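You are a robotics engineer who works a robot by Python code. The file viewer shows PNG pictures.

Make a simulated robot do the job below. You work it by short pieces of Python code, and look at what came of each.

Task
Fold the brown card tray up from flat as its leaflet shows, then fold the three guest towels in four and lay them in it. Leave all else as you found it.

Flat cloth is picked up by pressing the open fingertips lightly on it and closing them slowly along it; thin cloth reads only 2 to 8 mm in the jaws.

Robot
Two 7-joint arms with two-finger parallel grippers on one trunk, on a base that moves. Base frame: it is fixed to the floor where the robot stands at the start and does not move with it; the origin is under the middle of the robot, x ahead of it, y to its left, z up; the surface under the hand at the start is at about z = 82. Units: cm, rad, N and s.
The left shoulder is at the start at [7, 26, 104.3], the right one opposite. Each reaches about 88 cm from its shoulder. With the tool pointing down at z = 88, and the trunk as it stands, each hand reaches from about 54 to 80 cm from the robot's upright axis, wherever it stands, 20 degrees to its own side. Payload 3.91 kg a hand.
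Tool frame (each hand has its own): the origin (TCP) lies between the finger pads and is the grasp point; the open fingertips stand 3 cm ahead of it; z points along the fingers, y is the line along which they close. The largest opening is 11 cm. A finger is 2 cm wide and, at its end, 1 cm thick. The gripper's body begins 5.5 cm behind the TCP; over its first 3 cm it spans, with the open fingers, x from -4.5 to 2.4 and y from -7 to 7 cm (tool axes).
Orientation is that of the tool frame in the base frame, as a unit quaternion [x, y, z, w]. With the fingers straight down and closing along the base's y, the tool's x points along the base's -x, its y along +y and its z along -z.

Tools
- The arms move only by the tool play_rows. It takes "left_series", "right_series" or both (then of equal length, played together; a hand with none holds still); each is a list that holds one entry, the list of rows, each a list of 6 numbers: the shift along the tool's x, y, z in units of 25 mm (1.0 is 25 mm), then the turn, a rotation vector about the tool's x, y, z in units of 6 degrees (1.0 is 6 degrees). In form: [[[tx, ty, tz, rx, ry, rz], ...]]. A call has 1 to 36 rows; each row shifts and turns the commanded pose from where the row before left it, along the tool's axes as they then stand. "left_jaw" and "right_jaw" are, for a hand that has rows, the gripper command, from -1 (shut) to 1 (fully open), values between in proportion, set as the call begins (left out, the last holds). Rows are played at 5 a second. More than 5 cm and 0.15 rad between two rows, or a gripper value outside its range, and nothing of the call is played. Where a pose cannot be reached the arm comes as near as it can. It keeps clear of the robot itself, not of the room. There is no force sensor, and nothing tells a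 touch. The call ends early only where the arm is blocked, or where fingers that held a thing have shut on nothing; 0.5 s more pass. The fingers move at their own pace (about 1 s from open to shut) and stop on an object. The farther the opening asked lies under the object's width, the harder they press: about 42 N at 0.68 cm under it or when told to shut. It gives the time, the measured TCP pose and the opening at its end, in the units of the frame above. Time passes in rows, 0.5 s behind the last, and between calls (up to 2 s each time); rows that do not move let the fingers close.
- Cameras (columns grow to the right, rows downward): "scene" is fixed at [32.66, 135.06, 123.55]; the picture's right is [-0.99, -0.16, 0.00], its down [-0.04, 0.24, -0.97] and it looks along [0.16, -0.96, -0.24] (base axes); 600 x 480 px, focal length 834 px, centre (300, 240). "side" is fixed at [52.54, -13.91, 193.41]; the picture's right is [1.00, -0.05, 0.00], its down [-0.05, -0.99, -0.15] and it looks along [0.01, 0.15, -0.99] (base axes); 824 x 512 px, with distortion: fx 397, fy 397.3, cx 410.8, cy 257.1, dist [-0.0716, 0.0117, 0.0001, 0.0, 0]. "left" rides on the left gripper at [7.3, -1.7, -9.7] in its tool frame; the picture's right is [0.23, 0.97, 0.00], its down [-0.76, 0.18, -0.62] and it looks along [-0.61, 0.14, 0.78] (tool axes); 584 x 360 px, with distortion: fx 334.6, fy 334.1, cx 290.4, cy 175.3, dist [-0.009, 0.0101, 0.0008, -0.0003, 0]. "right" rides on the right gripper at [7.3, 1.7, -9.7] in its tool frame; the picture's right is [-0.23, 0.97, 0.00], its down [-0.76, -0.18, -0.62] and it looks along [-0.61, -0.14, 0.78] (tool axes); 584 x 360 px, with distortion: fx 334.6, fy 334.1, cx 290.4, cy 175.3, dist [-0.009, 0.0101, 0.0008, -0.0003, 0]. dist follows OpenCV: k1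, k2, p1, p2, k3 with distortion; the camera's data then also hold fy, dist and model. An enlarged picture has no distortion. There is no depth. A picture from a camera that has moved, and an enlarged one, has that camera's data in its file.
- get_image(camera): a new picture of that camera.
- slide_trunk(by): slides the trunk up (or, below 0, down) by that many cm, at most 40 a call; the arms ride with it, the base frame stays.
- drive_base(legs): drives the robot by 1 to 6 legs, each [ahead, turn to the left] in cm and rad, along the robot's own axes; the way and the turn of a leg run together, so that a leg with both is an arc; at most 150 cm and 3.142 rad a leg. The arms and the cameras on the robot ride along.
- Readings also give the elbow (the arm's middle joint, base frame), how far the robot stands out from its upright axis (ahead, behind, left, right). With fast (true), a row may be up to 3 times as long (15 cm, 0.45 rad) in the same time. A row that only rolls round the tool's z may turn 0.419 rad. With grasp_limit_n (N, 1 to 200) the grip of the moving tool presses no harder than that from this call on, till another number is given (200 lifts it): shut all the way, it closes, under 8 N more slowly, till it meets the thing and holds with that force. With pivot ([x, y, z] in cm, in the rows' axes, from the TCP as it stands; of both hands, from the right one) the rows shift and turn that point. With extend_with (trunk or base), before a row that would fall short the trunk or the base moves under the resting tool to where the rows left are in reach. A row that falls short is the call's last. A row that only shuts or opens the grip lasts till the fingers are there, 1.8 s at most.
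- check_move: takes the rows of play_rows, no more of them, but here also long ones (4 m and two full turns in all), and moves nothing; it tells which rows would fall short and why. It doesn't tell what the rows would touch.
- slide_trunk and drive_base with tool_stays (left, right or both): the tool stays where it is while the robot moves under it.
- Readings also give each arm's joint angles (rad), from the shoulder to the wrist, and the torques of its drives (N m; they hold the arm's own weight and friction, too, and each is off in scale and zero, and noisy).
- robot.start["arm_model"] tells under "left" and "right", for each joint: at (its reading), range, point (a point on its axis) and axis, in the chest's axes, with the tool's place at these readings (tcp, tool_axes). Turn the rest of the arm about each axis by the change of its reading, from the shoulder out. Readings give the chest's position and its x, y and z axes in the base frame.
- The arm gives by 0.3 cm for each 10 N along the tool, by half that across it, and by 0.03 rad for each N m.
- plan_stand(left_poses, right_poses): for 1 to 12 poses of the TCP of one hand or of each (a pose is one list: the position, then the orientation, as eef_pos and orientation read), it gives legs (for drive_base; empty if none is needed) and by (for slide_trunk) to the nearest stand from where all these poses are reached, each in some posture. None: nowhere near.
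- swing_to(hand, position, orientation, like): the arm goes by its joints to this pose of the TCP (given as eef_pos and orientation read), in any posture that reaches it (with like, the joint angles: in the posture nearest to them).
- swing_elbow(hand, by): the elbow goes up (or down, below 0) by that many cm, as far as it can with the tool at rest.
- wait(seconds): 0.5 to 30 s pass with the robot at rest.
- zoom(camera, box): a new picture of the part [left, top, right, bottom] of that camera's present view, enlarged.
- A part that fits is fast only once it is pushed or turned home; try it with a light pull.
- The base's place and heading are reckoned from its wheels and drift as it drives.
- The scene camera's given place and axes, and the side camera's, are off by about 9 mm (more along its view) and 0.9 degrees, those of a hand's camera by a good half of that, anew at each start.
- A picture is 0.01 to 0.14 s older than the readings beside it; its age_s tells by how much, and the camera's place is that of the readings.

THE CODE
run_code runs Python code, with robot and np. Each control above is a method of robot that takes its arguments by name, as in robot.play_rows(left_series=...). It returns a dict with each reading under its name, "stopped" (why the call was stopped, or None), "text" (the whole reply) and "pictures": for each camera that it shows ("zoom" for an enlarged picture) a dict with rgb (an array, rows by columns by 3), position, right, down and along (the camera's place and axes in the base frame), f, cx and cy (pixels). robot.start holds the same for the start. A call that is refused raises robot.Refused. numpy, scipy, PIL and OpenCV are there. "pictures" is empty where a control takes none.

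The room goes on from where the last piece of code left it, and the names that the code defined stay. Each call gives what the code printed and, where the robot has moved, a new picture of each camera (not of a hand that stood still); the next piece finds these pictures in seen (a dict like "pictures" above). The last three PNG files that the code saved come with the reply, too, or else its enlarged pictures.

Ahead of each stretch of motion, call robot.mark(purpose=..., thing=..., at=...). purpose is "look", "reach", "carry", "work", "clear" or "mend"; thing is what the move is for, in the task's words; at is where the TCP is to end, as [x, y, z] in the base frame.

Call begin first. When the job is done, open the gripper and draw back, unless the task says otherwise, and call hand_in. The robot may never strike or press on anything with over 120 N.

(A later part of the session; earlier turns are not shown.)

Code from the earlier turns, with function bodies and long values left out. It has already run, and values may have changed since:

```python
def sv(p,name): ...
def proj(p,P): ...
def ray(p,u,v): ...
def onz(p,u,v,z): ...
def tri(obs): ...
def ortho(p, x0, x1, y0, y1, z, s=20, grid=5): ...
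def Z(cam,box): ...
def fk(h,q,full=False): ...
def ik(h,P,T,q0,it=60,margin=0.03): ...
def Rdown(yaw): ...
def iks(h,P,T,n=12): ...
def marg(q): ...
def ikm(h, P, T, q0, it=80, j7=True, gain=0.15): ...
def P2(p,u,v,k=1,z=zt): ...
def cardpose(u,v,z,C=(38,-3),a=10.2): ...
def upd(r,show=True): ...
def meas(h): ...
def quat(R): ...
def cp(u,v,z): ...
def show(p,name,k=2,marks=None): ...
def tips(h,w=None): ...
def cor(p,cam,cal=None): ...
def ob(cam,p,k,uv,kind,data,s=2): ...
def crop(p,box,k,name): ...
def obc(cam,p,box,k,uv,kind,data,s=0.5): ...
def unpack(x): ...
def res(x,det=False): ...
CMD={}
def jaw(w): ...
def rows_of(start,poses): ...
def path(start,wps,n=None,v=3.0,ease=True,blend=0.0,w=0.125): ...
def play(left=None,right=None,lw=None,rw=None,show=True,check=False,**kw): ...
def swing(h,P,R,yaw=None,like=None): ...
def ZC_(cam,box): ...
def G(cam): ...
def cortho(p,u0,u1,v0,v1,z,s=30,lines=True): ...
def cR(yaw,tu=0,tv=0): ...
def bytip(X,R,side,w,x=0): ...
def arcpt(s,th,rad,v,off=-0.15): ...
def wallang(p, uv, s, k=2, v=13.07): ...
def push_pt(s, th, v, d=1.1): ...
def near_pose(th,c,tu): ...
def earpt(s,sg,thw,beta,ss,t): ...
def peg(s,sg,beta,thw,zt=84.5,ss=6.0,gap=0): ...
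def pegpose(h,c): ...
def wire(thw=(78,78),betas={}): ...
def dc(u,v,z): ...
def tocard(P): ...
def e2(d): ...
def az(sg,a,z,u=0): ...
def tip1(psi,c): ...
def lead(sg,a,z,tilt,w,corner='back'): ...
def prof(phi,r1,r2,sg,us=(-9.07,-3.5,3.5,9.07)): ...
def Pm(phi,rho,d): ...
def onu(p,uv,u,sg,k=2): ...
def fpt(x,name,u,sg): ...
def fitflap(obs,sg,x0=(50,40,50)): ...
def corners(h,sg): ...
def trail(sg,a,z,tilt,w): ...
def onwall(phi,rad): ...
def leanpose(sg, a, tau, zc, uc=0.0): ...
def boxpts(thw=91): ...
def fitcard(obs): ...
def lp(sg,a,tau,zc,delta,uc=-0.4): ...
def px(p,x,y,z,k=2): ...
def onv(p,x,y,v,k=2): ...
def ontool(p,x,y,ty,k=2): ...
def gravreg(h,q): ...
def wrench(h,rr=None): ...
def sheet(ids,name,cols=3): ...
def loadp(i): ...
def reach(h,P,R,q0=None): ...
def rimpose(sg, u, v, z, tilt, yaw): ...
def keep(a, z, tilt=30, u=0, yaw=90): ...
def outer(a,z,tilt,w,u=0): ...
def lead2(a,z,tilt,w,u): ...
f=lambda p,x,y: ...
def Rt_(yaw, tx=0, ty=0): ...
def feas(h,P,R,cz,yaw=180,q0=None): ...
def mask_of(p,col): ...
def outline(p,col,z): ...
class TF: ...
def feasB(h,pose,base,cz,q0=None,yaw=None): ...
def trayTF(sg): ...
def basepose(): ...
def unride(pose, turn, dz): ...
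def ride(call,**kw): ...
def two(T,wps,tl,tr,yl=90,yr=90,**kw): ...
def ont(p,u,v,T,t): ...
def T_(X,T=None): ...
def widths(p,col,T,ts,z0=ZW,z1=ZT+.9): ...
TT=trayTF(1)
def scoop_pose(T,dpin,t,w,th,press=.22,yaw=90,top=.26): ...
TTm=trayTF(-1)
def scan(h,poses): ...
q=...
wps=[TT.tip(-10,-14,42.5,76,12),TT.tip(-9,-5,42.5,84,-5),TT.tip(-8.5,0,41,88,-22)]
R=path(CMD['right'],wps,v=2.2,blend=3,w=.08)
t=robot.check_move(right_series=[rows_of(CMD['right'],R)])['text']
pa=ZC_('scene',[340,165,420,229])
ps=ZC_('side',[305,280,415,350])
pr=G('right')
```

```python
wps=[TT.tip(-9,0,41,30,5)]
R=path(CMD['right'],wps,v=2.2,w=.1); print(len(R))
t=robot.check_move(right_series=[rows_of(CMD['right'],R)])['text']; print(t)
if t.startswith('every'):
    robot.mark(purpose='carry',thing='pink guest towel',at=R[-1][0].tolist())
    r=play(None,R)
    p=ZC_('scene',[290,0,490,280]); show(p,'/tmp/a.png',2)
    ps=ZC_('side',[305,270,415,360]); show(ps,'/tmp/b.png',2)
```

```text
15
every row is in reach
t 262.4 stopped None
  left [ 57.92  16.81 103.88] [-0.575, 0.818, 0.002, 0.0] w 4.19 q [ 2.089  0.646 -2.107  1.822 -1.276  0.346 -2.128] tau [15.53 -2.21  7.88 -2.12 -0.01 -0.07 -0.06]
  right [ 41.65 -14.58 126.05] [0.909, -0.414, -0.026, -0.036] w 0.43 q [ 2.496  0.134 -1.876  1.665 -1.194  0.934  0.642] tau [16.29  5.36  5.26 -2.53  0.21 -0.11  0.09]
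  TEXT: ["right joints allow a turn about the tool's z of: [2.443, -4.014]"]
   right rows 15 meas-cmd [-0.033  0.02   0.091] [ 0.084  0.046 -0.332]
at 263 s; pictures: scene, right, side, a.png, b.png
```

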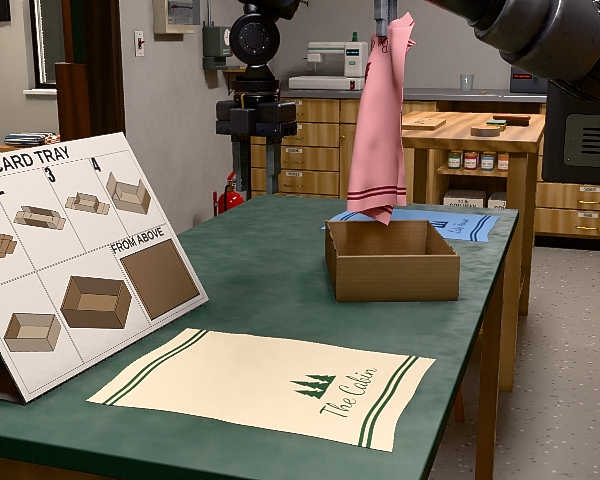

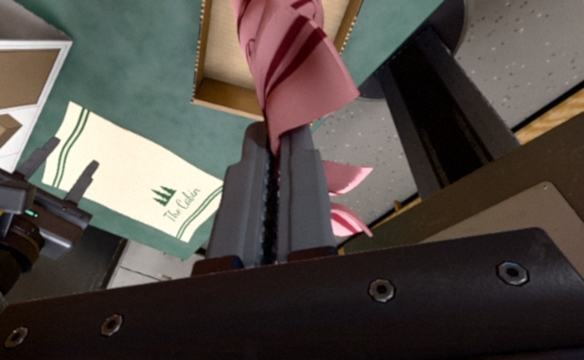

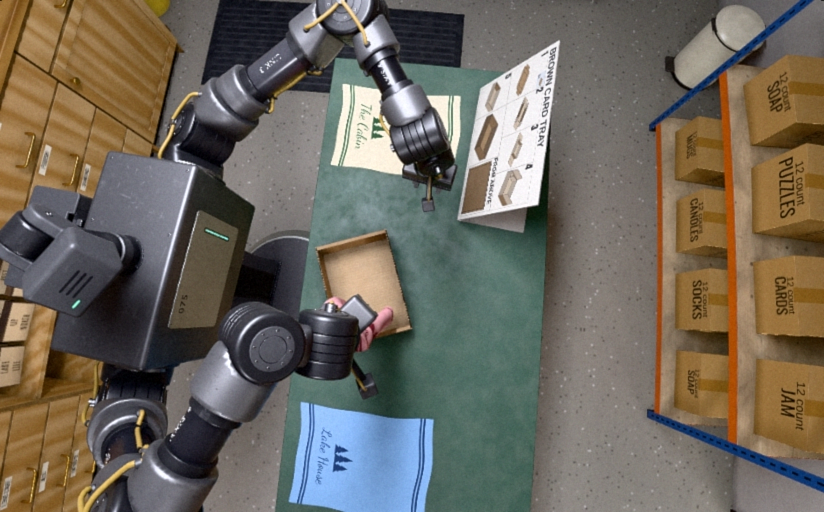

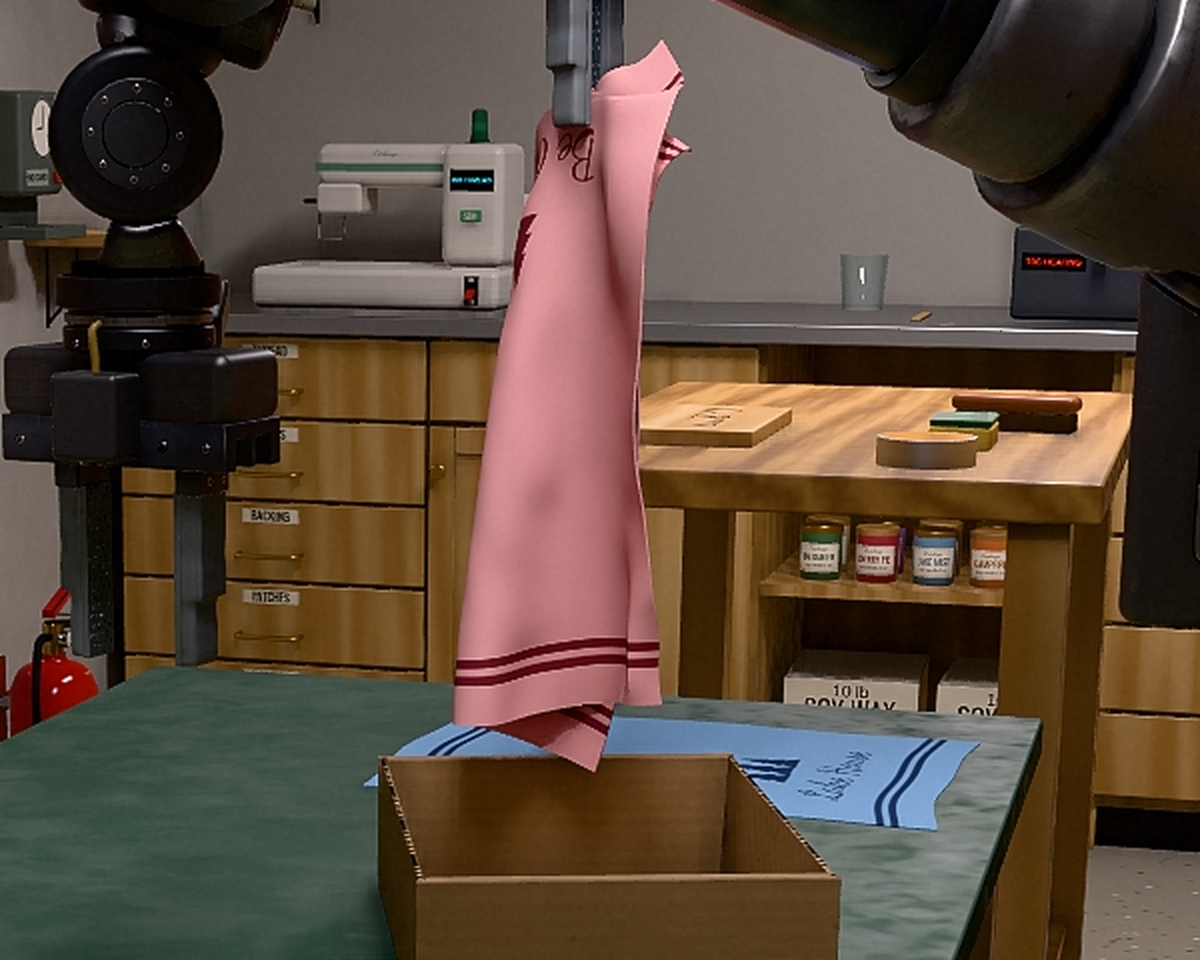

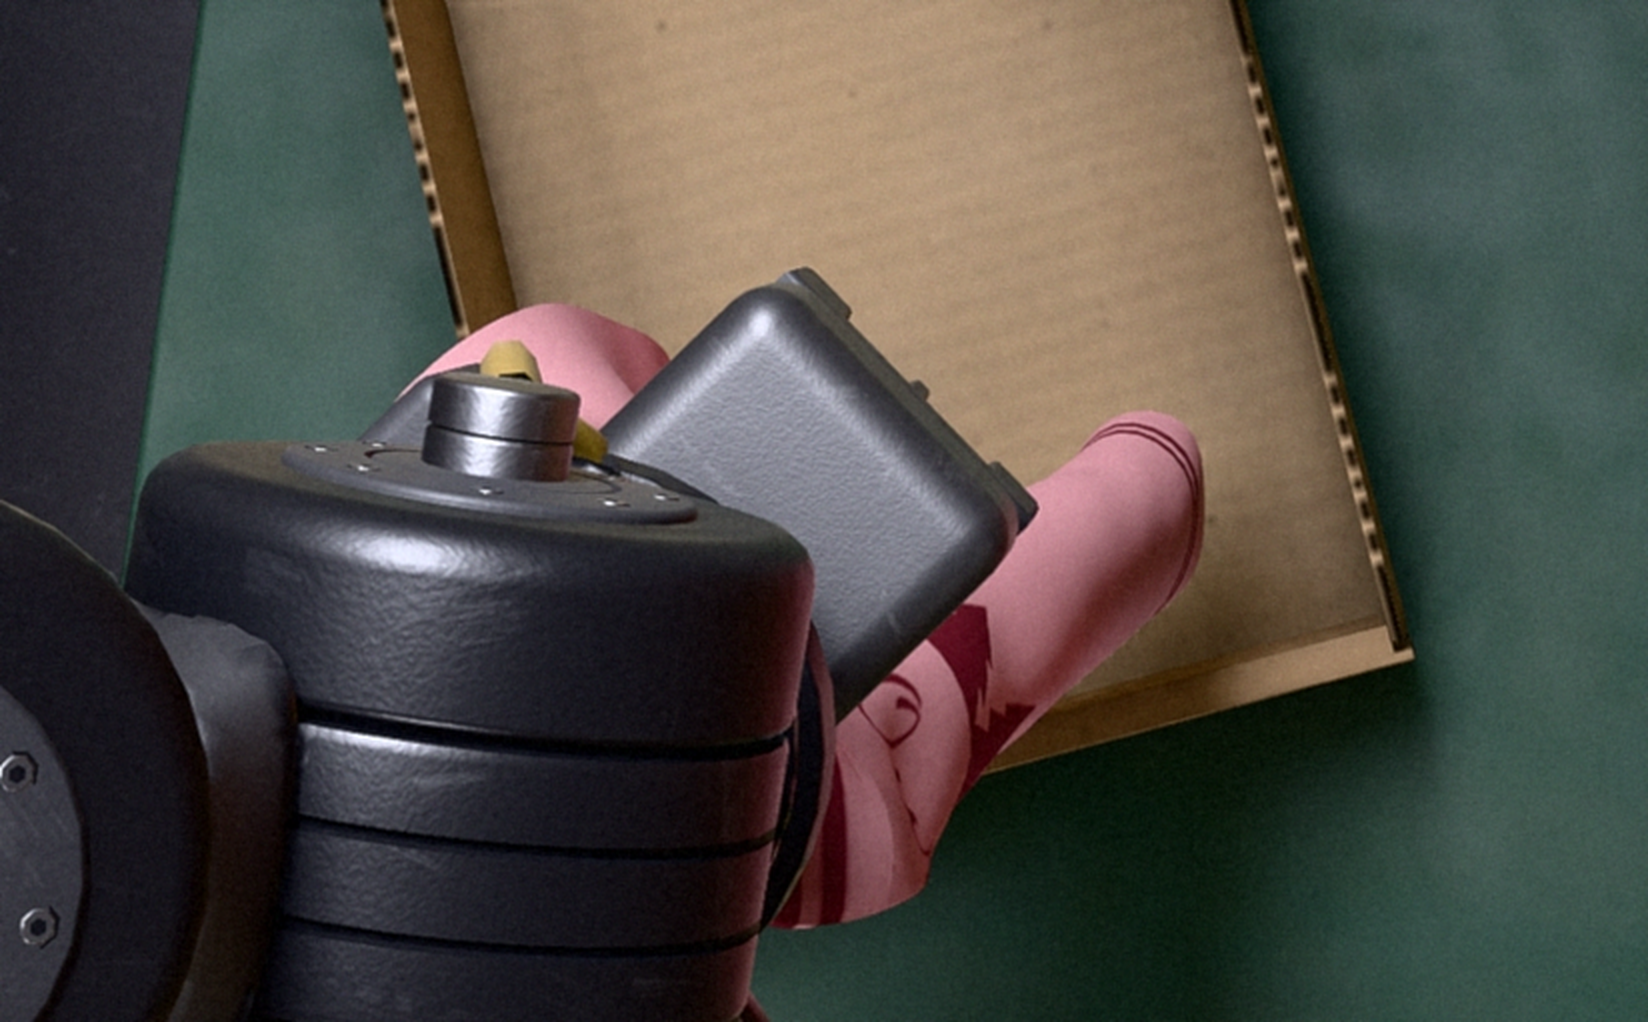

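```python
wps=[TT.tip(-8.6,0,36,30,5),TT.tip(-9.0,0,31.3,30,6),TT.tip(-5.5,0,28.2,34,11),TT.tip(-.5,0,23.5,46,17),TT.tip(4.5,0,18.3,62,24)]
R=path(CMD['right'],wps,v=1.8,w=.1,blend=1); print(len(R))
t=robot.check_move(right_series=[rows_of(CMD['right'],R)])['text']; print(t)
if t.startswith('every'):
    robot.mark(purpose='work',thing='pink guest towel',at=R[-1][0].tolist())
    r=play(None,R)
    p=ZC_('scene',[310,120,470,280]); show(p,'/tmp/a.png',2)
    ps=ZC_('side',[305,225,425,355]); show(ps,'/tmp/b.png',2)
    pr=G('right'); show(pr,'/tmp/c.png',2)
```

```text
21
every row is in reach
t 267.8 stopped None
  left [ 57.91  16.84 103.89] [-0.575, 0.818, 0.002, 0.0] w 4.19 q [ 2.089  0.646 -2.107  1.822 -1.276  0.346 -2.128] tau [15.53 -2.22  7.67 -1.8  -0.01 -0.04 -0.07]
  right [ 39.27  -2.22 103.14] [0.967, -0.145, -0.071, -0.196] w 0.43 q [ 1.955  0.066 -1.852  1.941 -0.761  0.302  0.476] tau [19.74  4.67  8.19  0.82  0.95 -0.16  0.05]
  TEXT: ["right joints allow a turn about the tool's z of: [2.618, -3.665]"]
   right rows 21 meas-cmd [0.057 0.085 0.129] [ 0.033  0.19  -0.377]
at 268 s; pictures: scene, right, side, a.png, b.png, c.png
```

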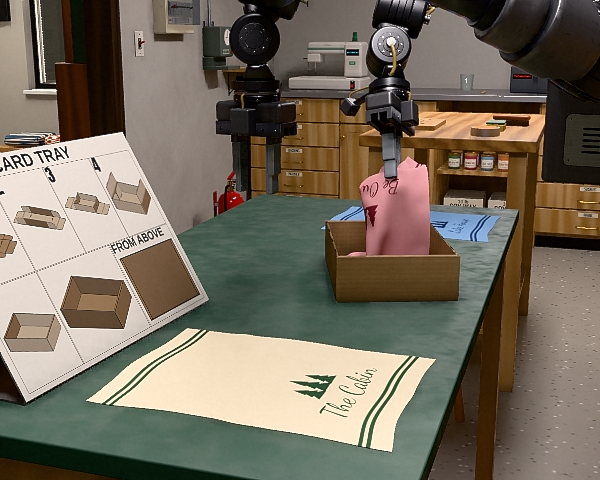

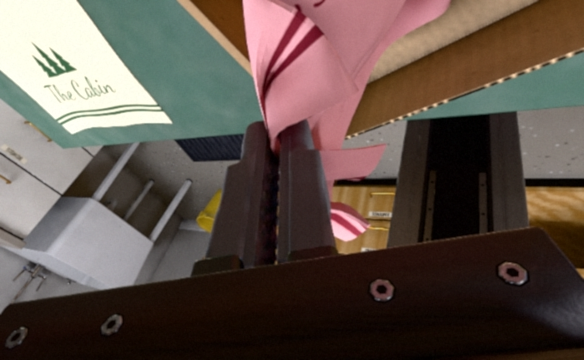

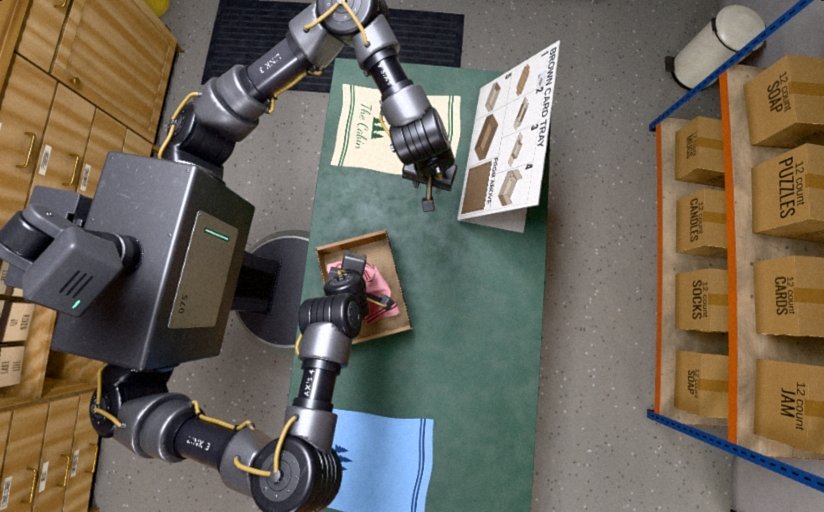

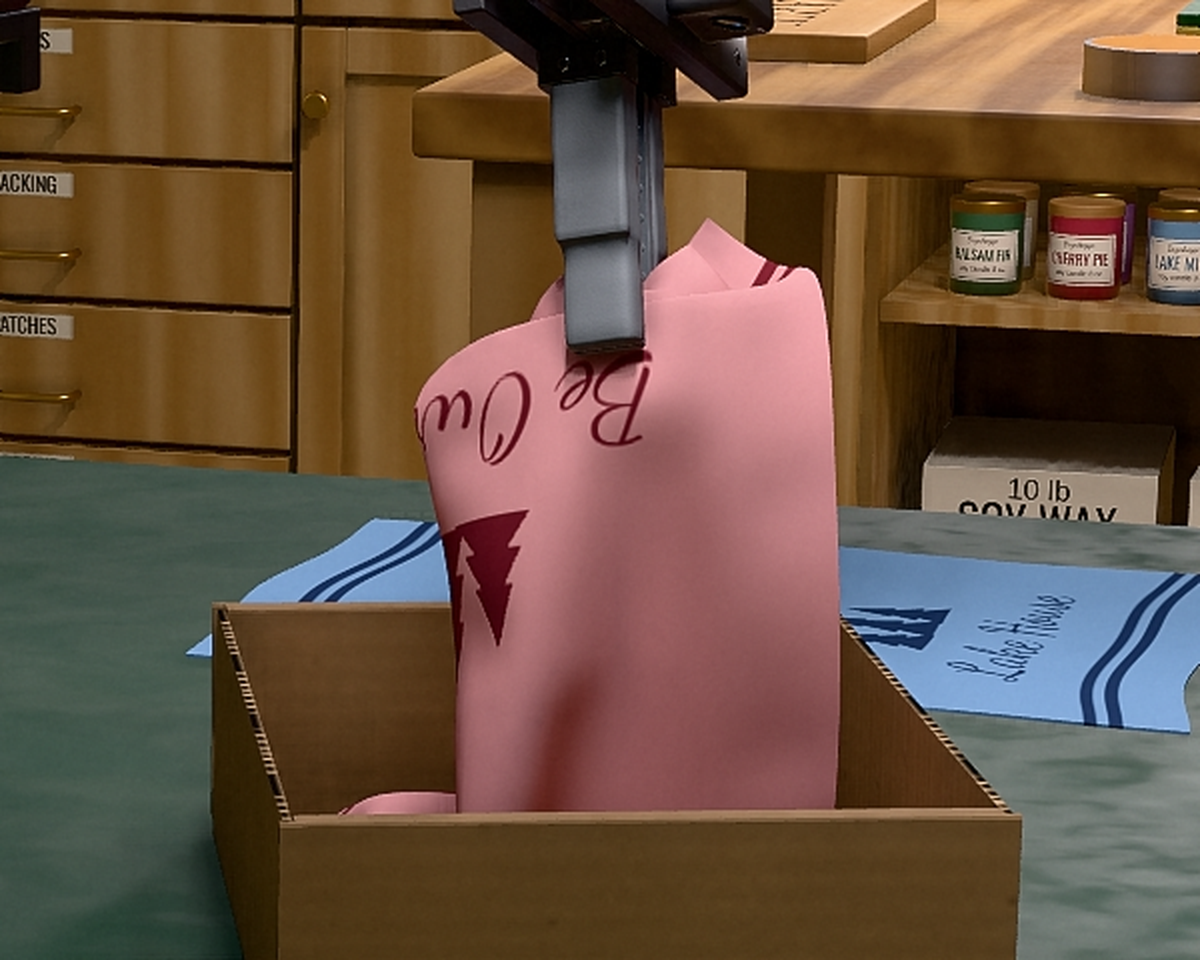

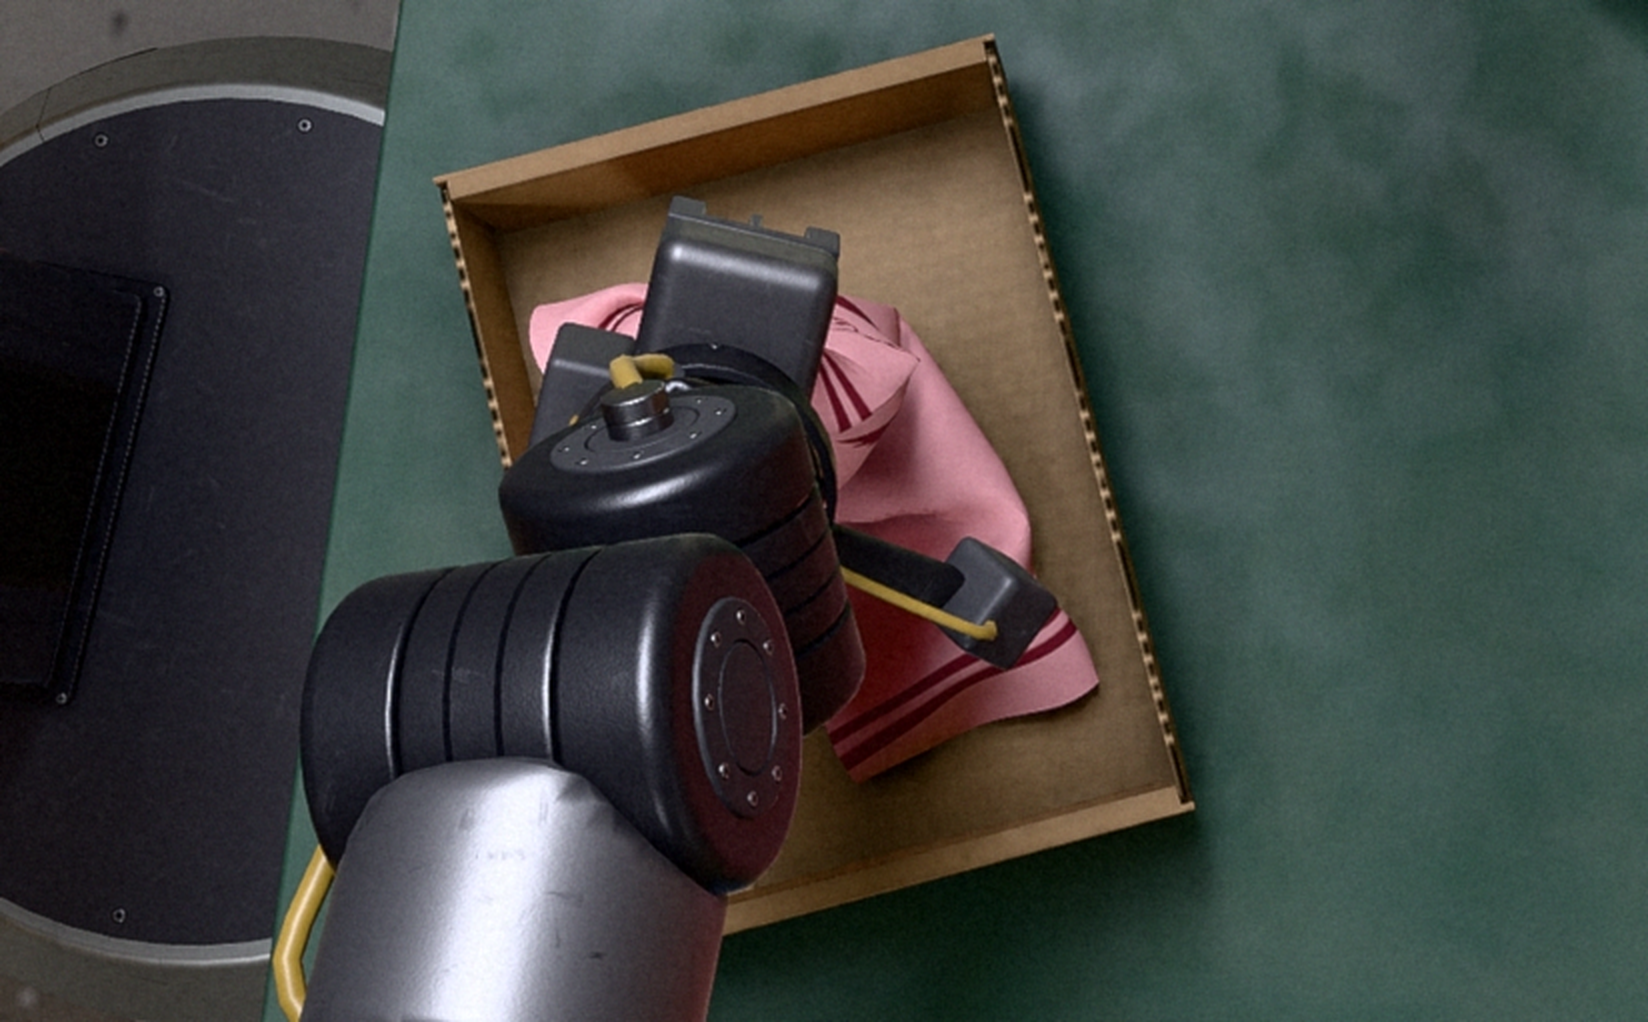

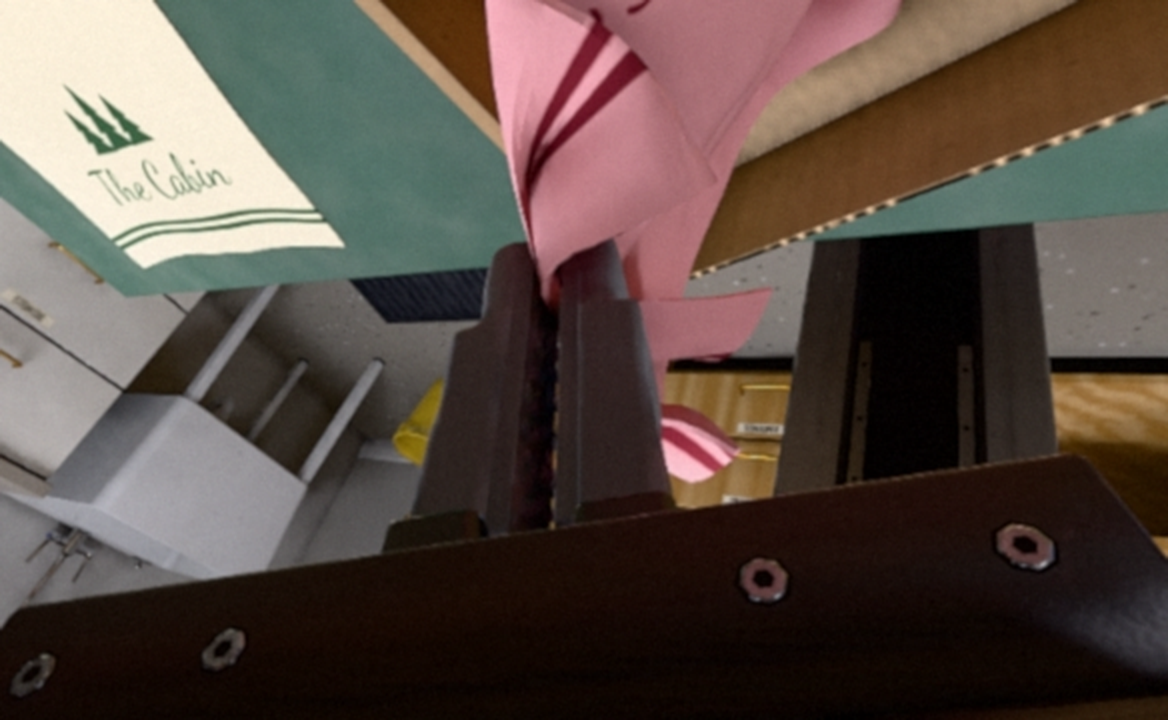

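```python
wps=[TT.tip(7.2,0,15,90,22)]
R=path(CMD['right'],wps,v=1.5,w=.1); print(len(R))
t=robot.check_move(right_series=[rows_of(CMD['right'],R)])['text']; print(t)
if t.startswith('every'):
    robot.mark(purpose='work',thing='pink guest towel',at=R[-1][0].tolist())
    r=play(None,R)
    p=ZC_('scene',[310,150,470,280]); show(p,'/tmp/a.png',2)
    ps=ZC_('side',[305,225,425,355]); show(ps,'/tmp/b.png',2)
    pr=G('right'); show(pr,'/tmp/c.png',2)
```

```text
8
every row is in reach
t 270.1 stopped None
  left [ 57.91  16.81 103.89] [-0.575, 0.818, 0.002, 0.0] w 4.19 q [ 2.091  0.646 -2.107  1.822 -1.276  0.346 -2.128] tau [15.4  -2.05  7.67 -1.88  0.08 -0.09 -0.04]
  right [38.68  0.51 99.85] [0.977, 0.097, -0.017, -0.19] w 0.43 q [ 1.948 -0.051 -1.927  1.909 -0.702  0.239  0.03 ] tau [19.63  5.42  7.6   0.78  0.82 -0.16  0.04]
  TEXT: ["right joints allow a turn about the tool's z of: [3.142, -3.142]"]
   right rows 8 meas-cmd [0.018 0.073 0.098] [ 0.031 -0.207 -0.06 ]
at 270 s; pictures: scene, right, side, a.png, b.png, c.png
```

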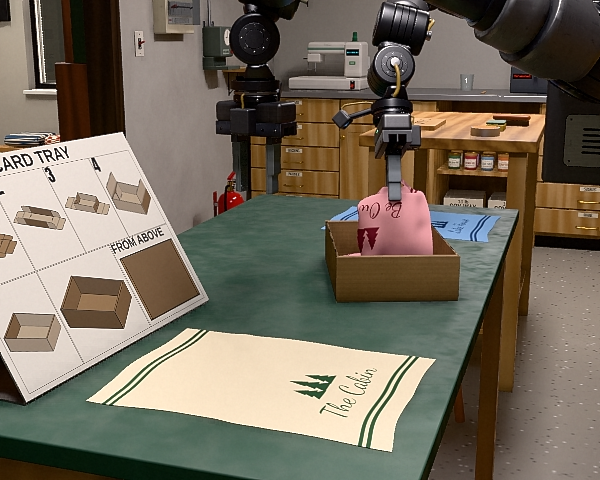

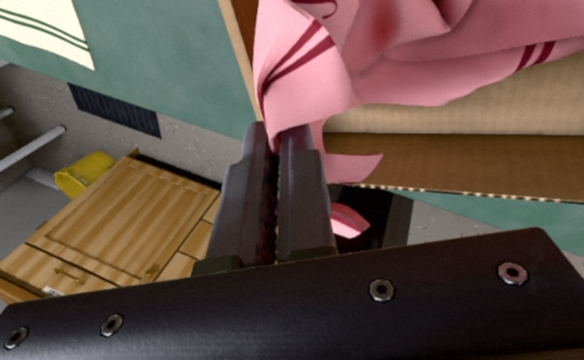

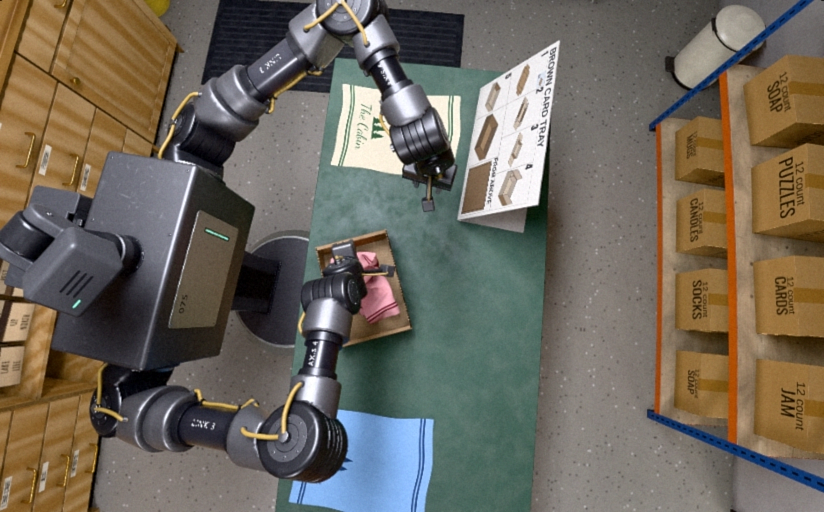

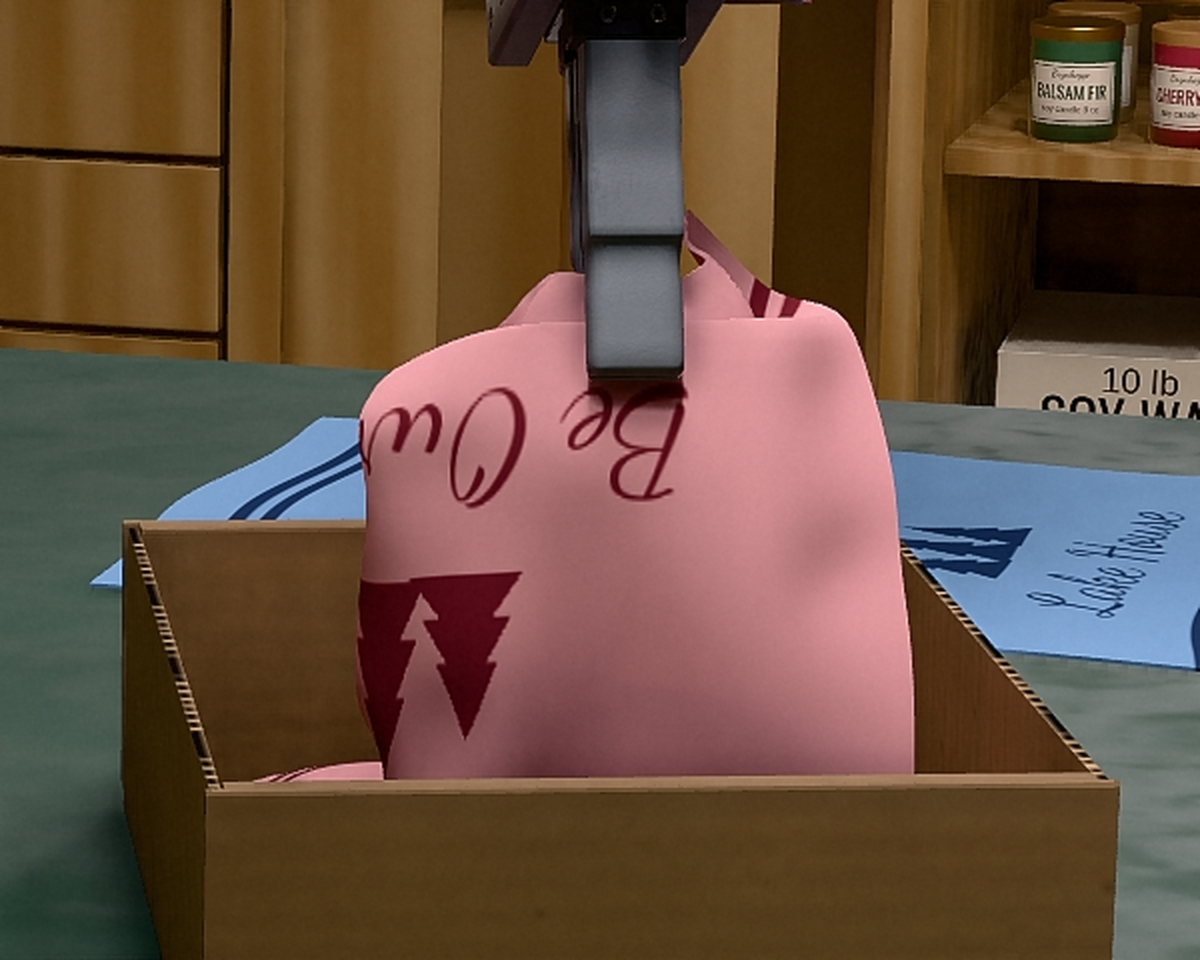

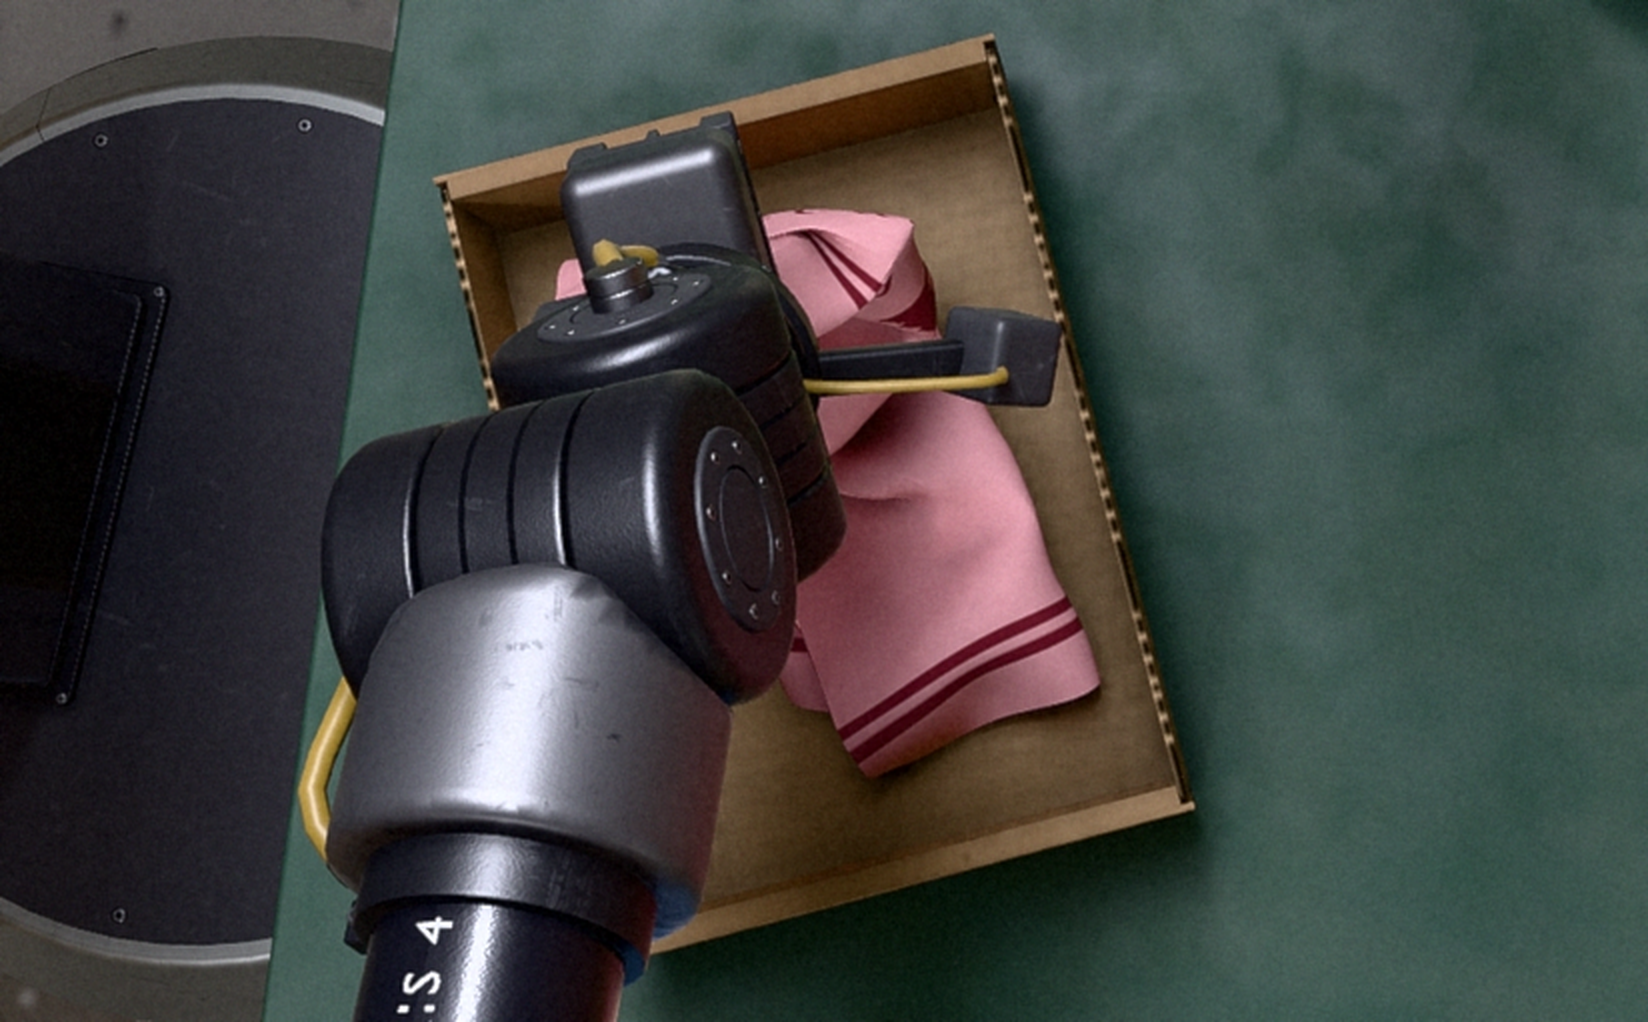

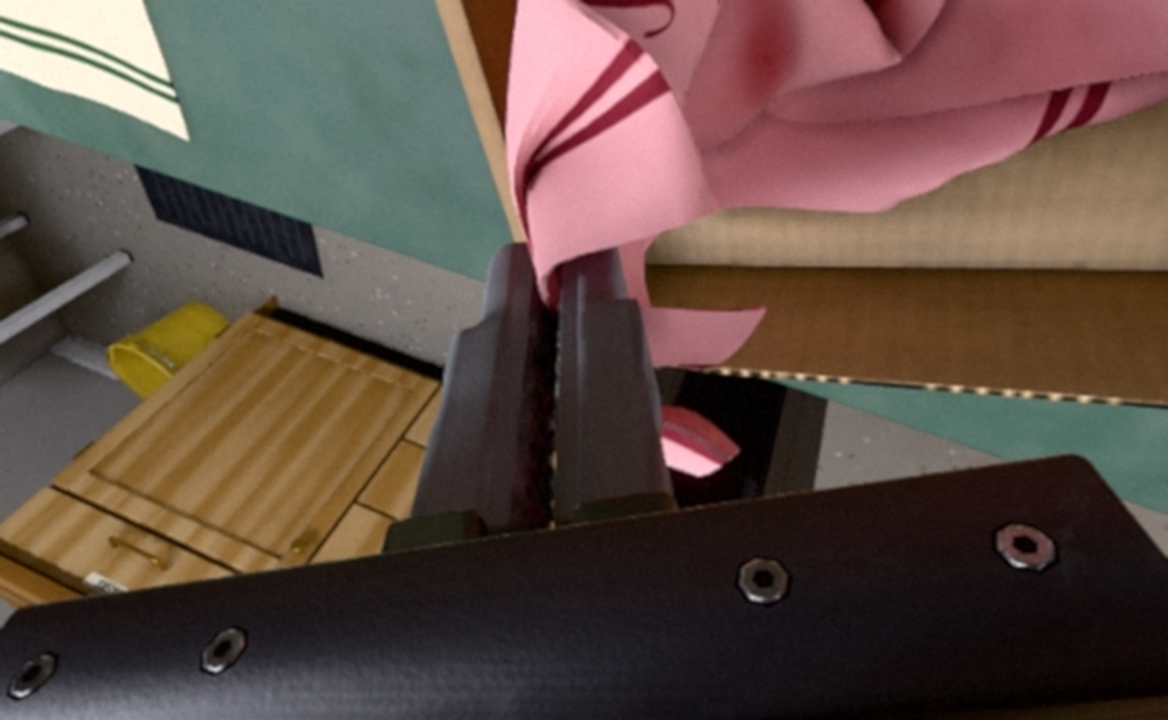

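```python
T3=TF((56,-33),(68,-34.4)); print(T3.a, T3.p(36,0))
for d,h in [(38,41),(38,32),(34,41),(34,32),(30,28),(20,20),(10,9),(5,1)]:
    o=[]
    for yaw,tl in [(40,25),(40,40),(40,55),(90,10),(90,25),(90,40)]:
        q,e,m=reach('right',*T3.tip(d,0,h,yaw,tl)); o.append('%.1f/%.2f/j%d'%(e,m.min(),m.argmin()+1))
    print(d,h,T3.p(d,0)[:2].round(1),o)
```

```text
83.34557495399342 [66.172  2.057 81.97 ]
38 41 [66.4  4. ] ['5.7/0.03/j2', '0.0/0.02/j2', '0.0/0.24/j2', '10.5/0.02/j3', '9.5/0.01/j4', '0.0/0.02/j2']
38 32 [66.4  4. ] ['7.5/0.01/j3', '0.0/0.10/j2', '0.0/0.28/j2', '8.6/0.01/j3', '7.5/0.01/j3', '0.0/0.10/j2']
34 41 [65.9  0.1] ['1.3/0.01/j2', '0.0/0.16/j2', '0.0/0.33/j2', '7.1/0.01/j3', '5.7/0.01/j4', '0.0/0.16/j2']
34 32 [65.9  0.1] ['0.0/0.01/j2', '0.0/0.21/j2', '0.0/0.38/j2', '9.6/0.01/j3', '0.0/0.01/j2', '0.0/0.21/j2']
30 28 [65.5 -3.9] ['0.0/0.12/j2', '0.0/0.32/j2', '0.0/0.47/j2', '4.5/0.01/j3', '0.0/0.12/j2', '0.0/0.32/j2']
20 20 [ 64.3 -13.8] ['0.0/0.36/j2', '0.0/0.54/j2', '0.0/0.65/j2', '0.0/0.14/j2', '0.0/0.36/j2', '0.0/0.54/j2']
10 9 [ 63.2 -23.8] ['0.0/0.48/j3', '0.0/0.57/j3', '0.0/0.63/j3', '0.0/0.35/j3', '0.0/0.48/j3', '0.0/0.56/j3']
5 1 [ 62.6 -28.7] ['0.0/0.43/j3', '0.0/0.44/j3', '0.0/0.44/j3', '0.0/0.35/j3', '0.0/0.43/j3', '0.0/0.44/j3']
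at 270 s; pictures: none, as the robot has not moved
```

```python
T3=TF((54.2,-33),(66.2,-34.4))
wps=[TT.tip(2,0,21,90,22),TT.tip(-3,0,31,88,22),TT.tip(-3,-2,41.5,86,25),TT.tip(-1,-14,42,72,33),T3.tip(34,0,40,78,38)]
R=path(CMD['right'],wps,v=2.6,w=.1,blend=3); print(len(R))
t=robot.check_move(right_series=[rows_of(CMD['right'],R)])['text']; print(t)
if t.startswith('every'):
    robot.mark(purpose='mend',thing='pink guest towel',at=R[-1][0].tolist())
    r=play(None,R)
    p=ZC_('scene',[170,0,370,290]); show(p,'/tmp/a.png',2)
    ps=ZC_('side',[400,200,540,350]); show(ps,'/tmp/b.png',2)
```

```text
27
every row is in reach
t 276.2 stopped None
  left [ 57.9   16.85 103.89] [-0.575, 0.818, 0.002, 0.0] w 4.19 q [ 2.089  0.646 -2.107  1.822 -1.276  0.346 -2.128] tau [15.39 -2.26  7.95 -2.06  0.03 -0.04 -0.06]
  right [ 63.95  -1.73 124.41] [0.933, -0.157, -0.015, -0.323] w 0.4 q [ 2.089 -0.255 -2.059  0.597 -0.71   1.19   0.056] tau [25.04  7.93  3.95 -2.24  0.9  -0.07  0.04]
  TEXT: ["right joints allow a turn about the tool's z of: [1.047, -4.189]"]
   right rows 27 meas-cmd [0.024 0.034 0.076] [-0.246  0.16  -0.405]
at 277 s; pictures: scene, right, side, a.png, b.png
```

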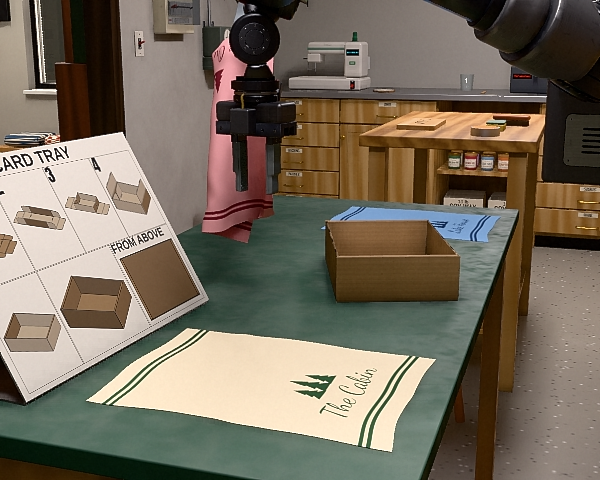

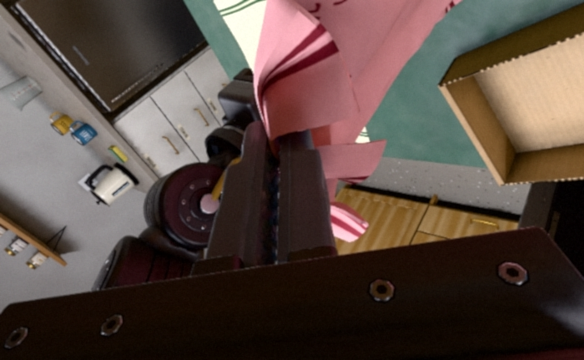

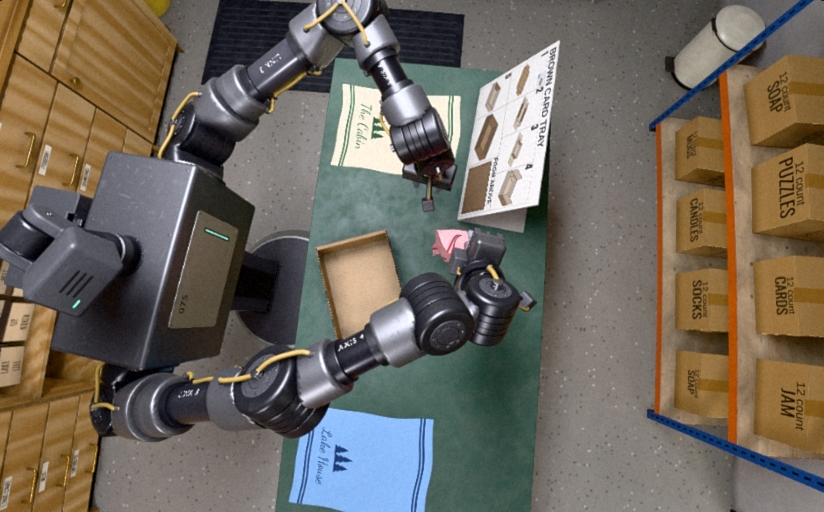

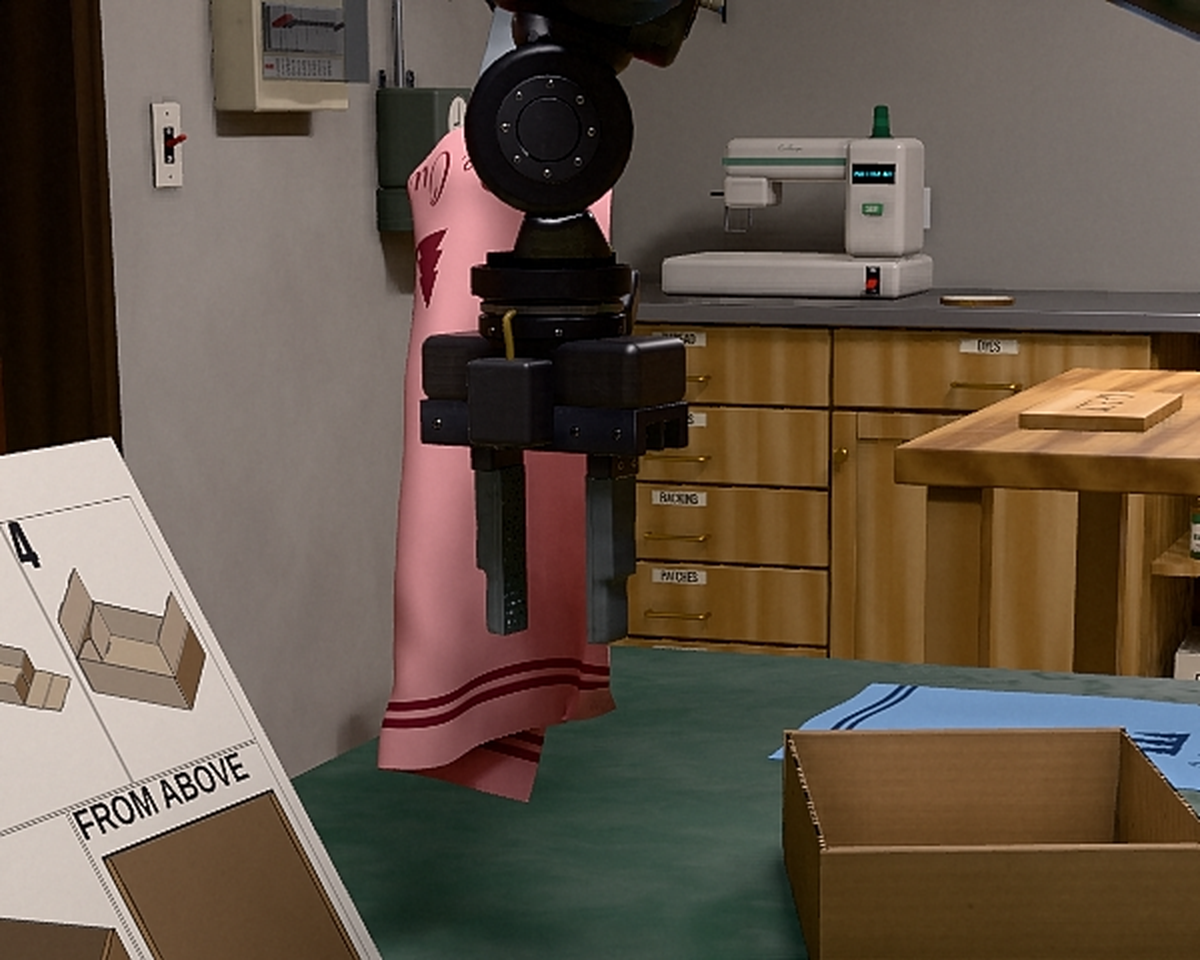

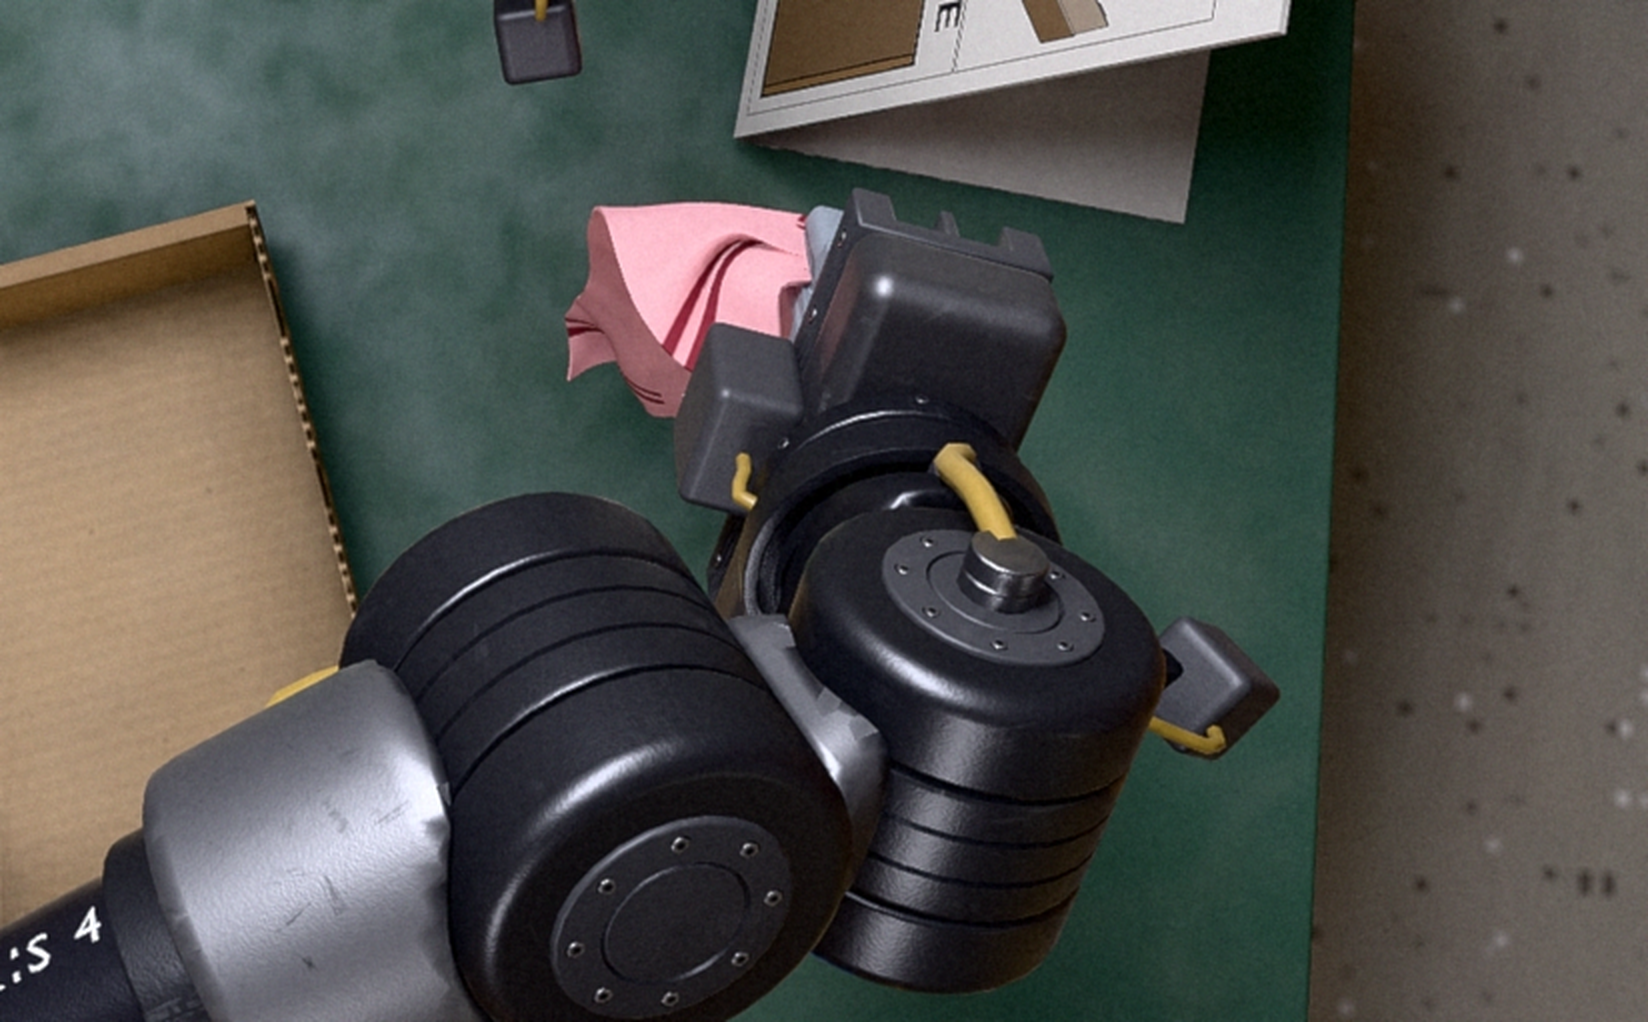

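```python
wps=[T3.tip(34,0,32.5,80,38),T3.tip(27,0,29.3,84,35),T3.tip(20,0,22.5,88,28),T3.tip(10.3,0,12.5,90,18),T3.tip(3.8,0,5.5,90,8),T3.tip(.7,0,1.5,90,2)]
R=path(CMD['right'],wps,v=2.2,w=.1,blend=1.2); print(len(R))
t=robot.check_move(right_series=[rows_of(CMD['right'],R)])['text']; print(t)
if t.startswith('every'):
    robot.mark(purpose='mend',thing='pink guest towel',at=R[-1][0].tolist())
    r=play(None,R)
    p=ZC_('scene',[190,205,340,300]); show(p,'/tmp/a.png',2)
    ps=ZC_('side',[390,240,530,410]); show(ps,'/tmp/b.png',2)
    pr=G('right'); show(pr,'/tmp/c.png',2)
```

```text
31
every row is in reach
t 284.3 stopped None
  left [ 57.9   16.84 103.88] [-0.575, 0.818, 0.002, 0.0] w 4.19 q [ 2.087  0.646 -2.107  1.822 -1.274  0.342 -2.128] tau [15.48 -1.9   7.83 -1.97 -0.06 -0.04 -0.08]
  right [ 60.15 -33.07  86.49] [0.998, -0.061, 0.003, -0.02] w 0.4 q [ 1.618  0.101 -2.22   0.883 -1.038  0.457 -0.799] tau [27.33  1.11  4.31 -0.68  0.12 -0.02 -0.01]
  TEXT: ["right joints allow a turn about the tool's z of: [4.189, -2.443]"]
   right rows 31 meas-cmd [-0.119  0.039  0.022] [ 0.282 -0.238 -0.345]
at 284 s; pictures: scene, right, side, a.png, b.png, c.png
```

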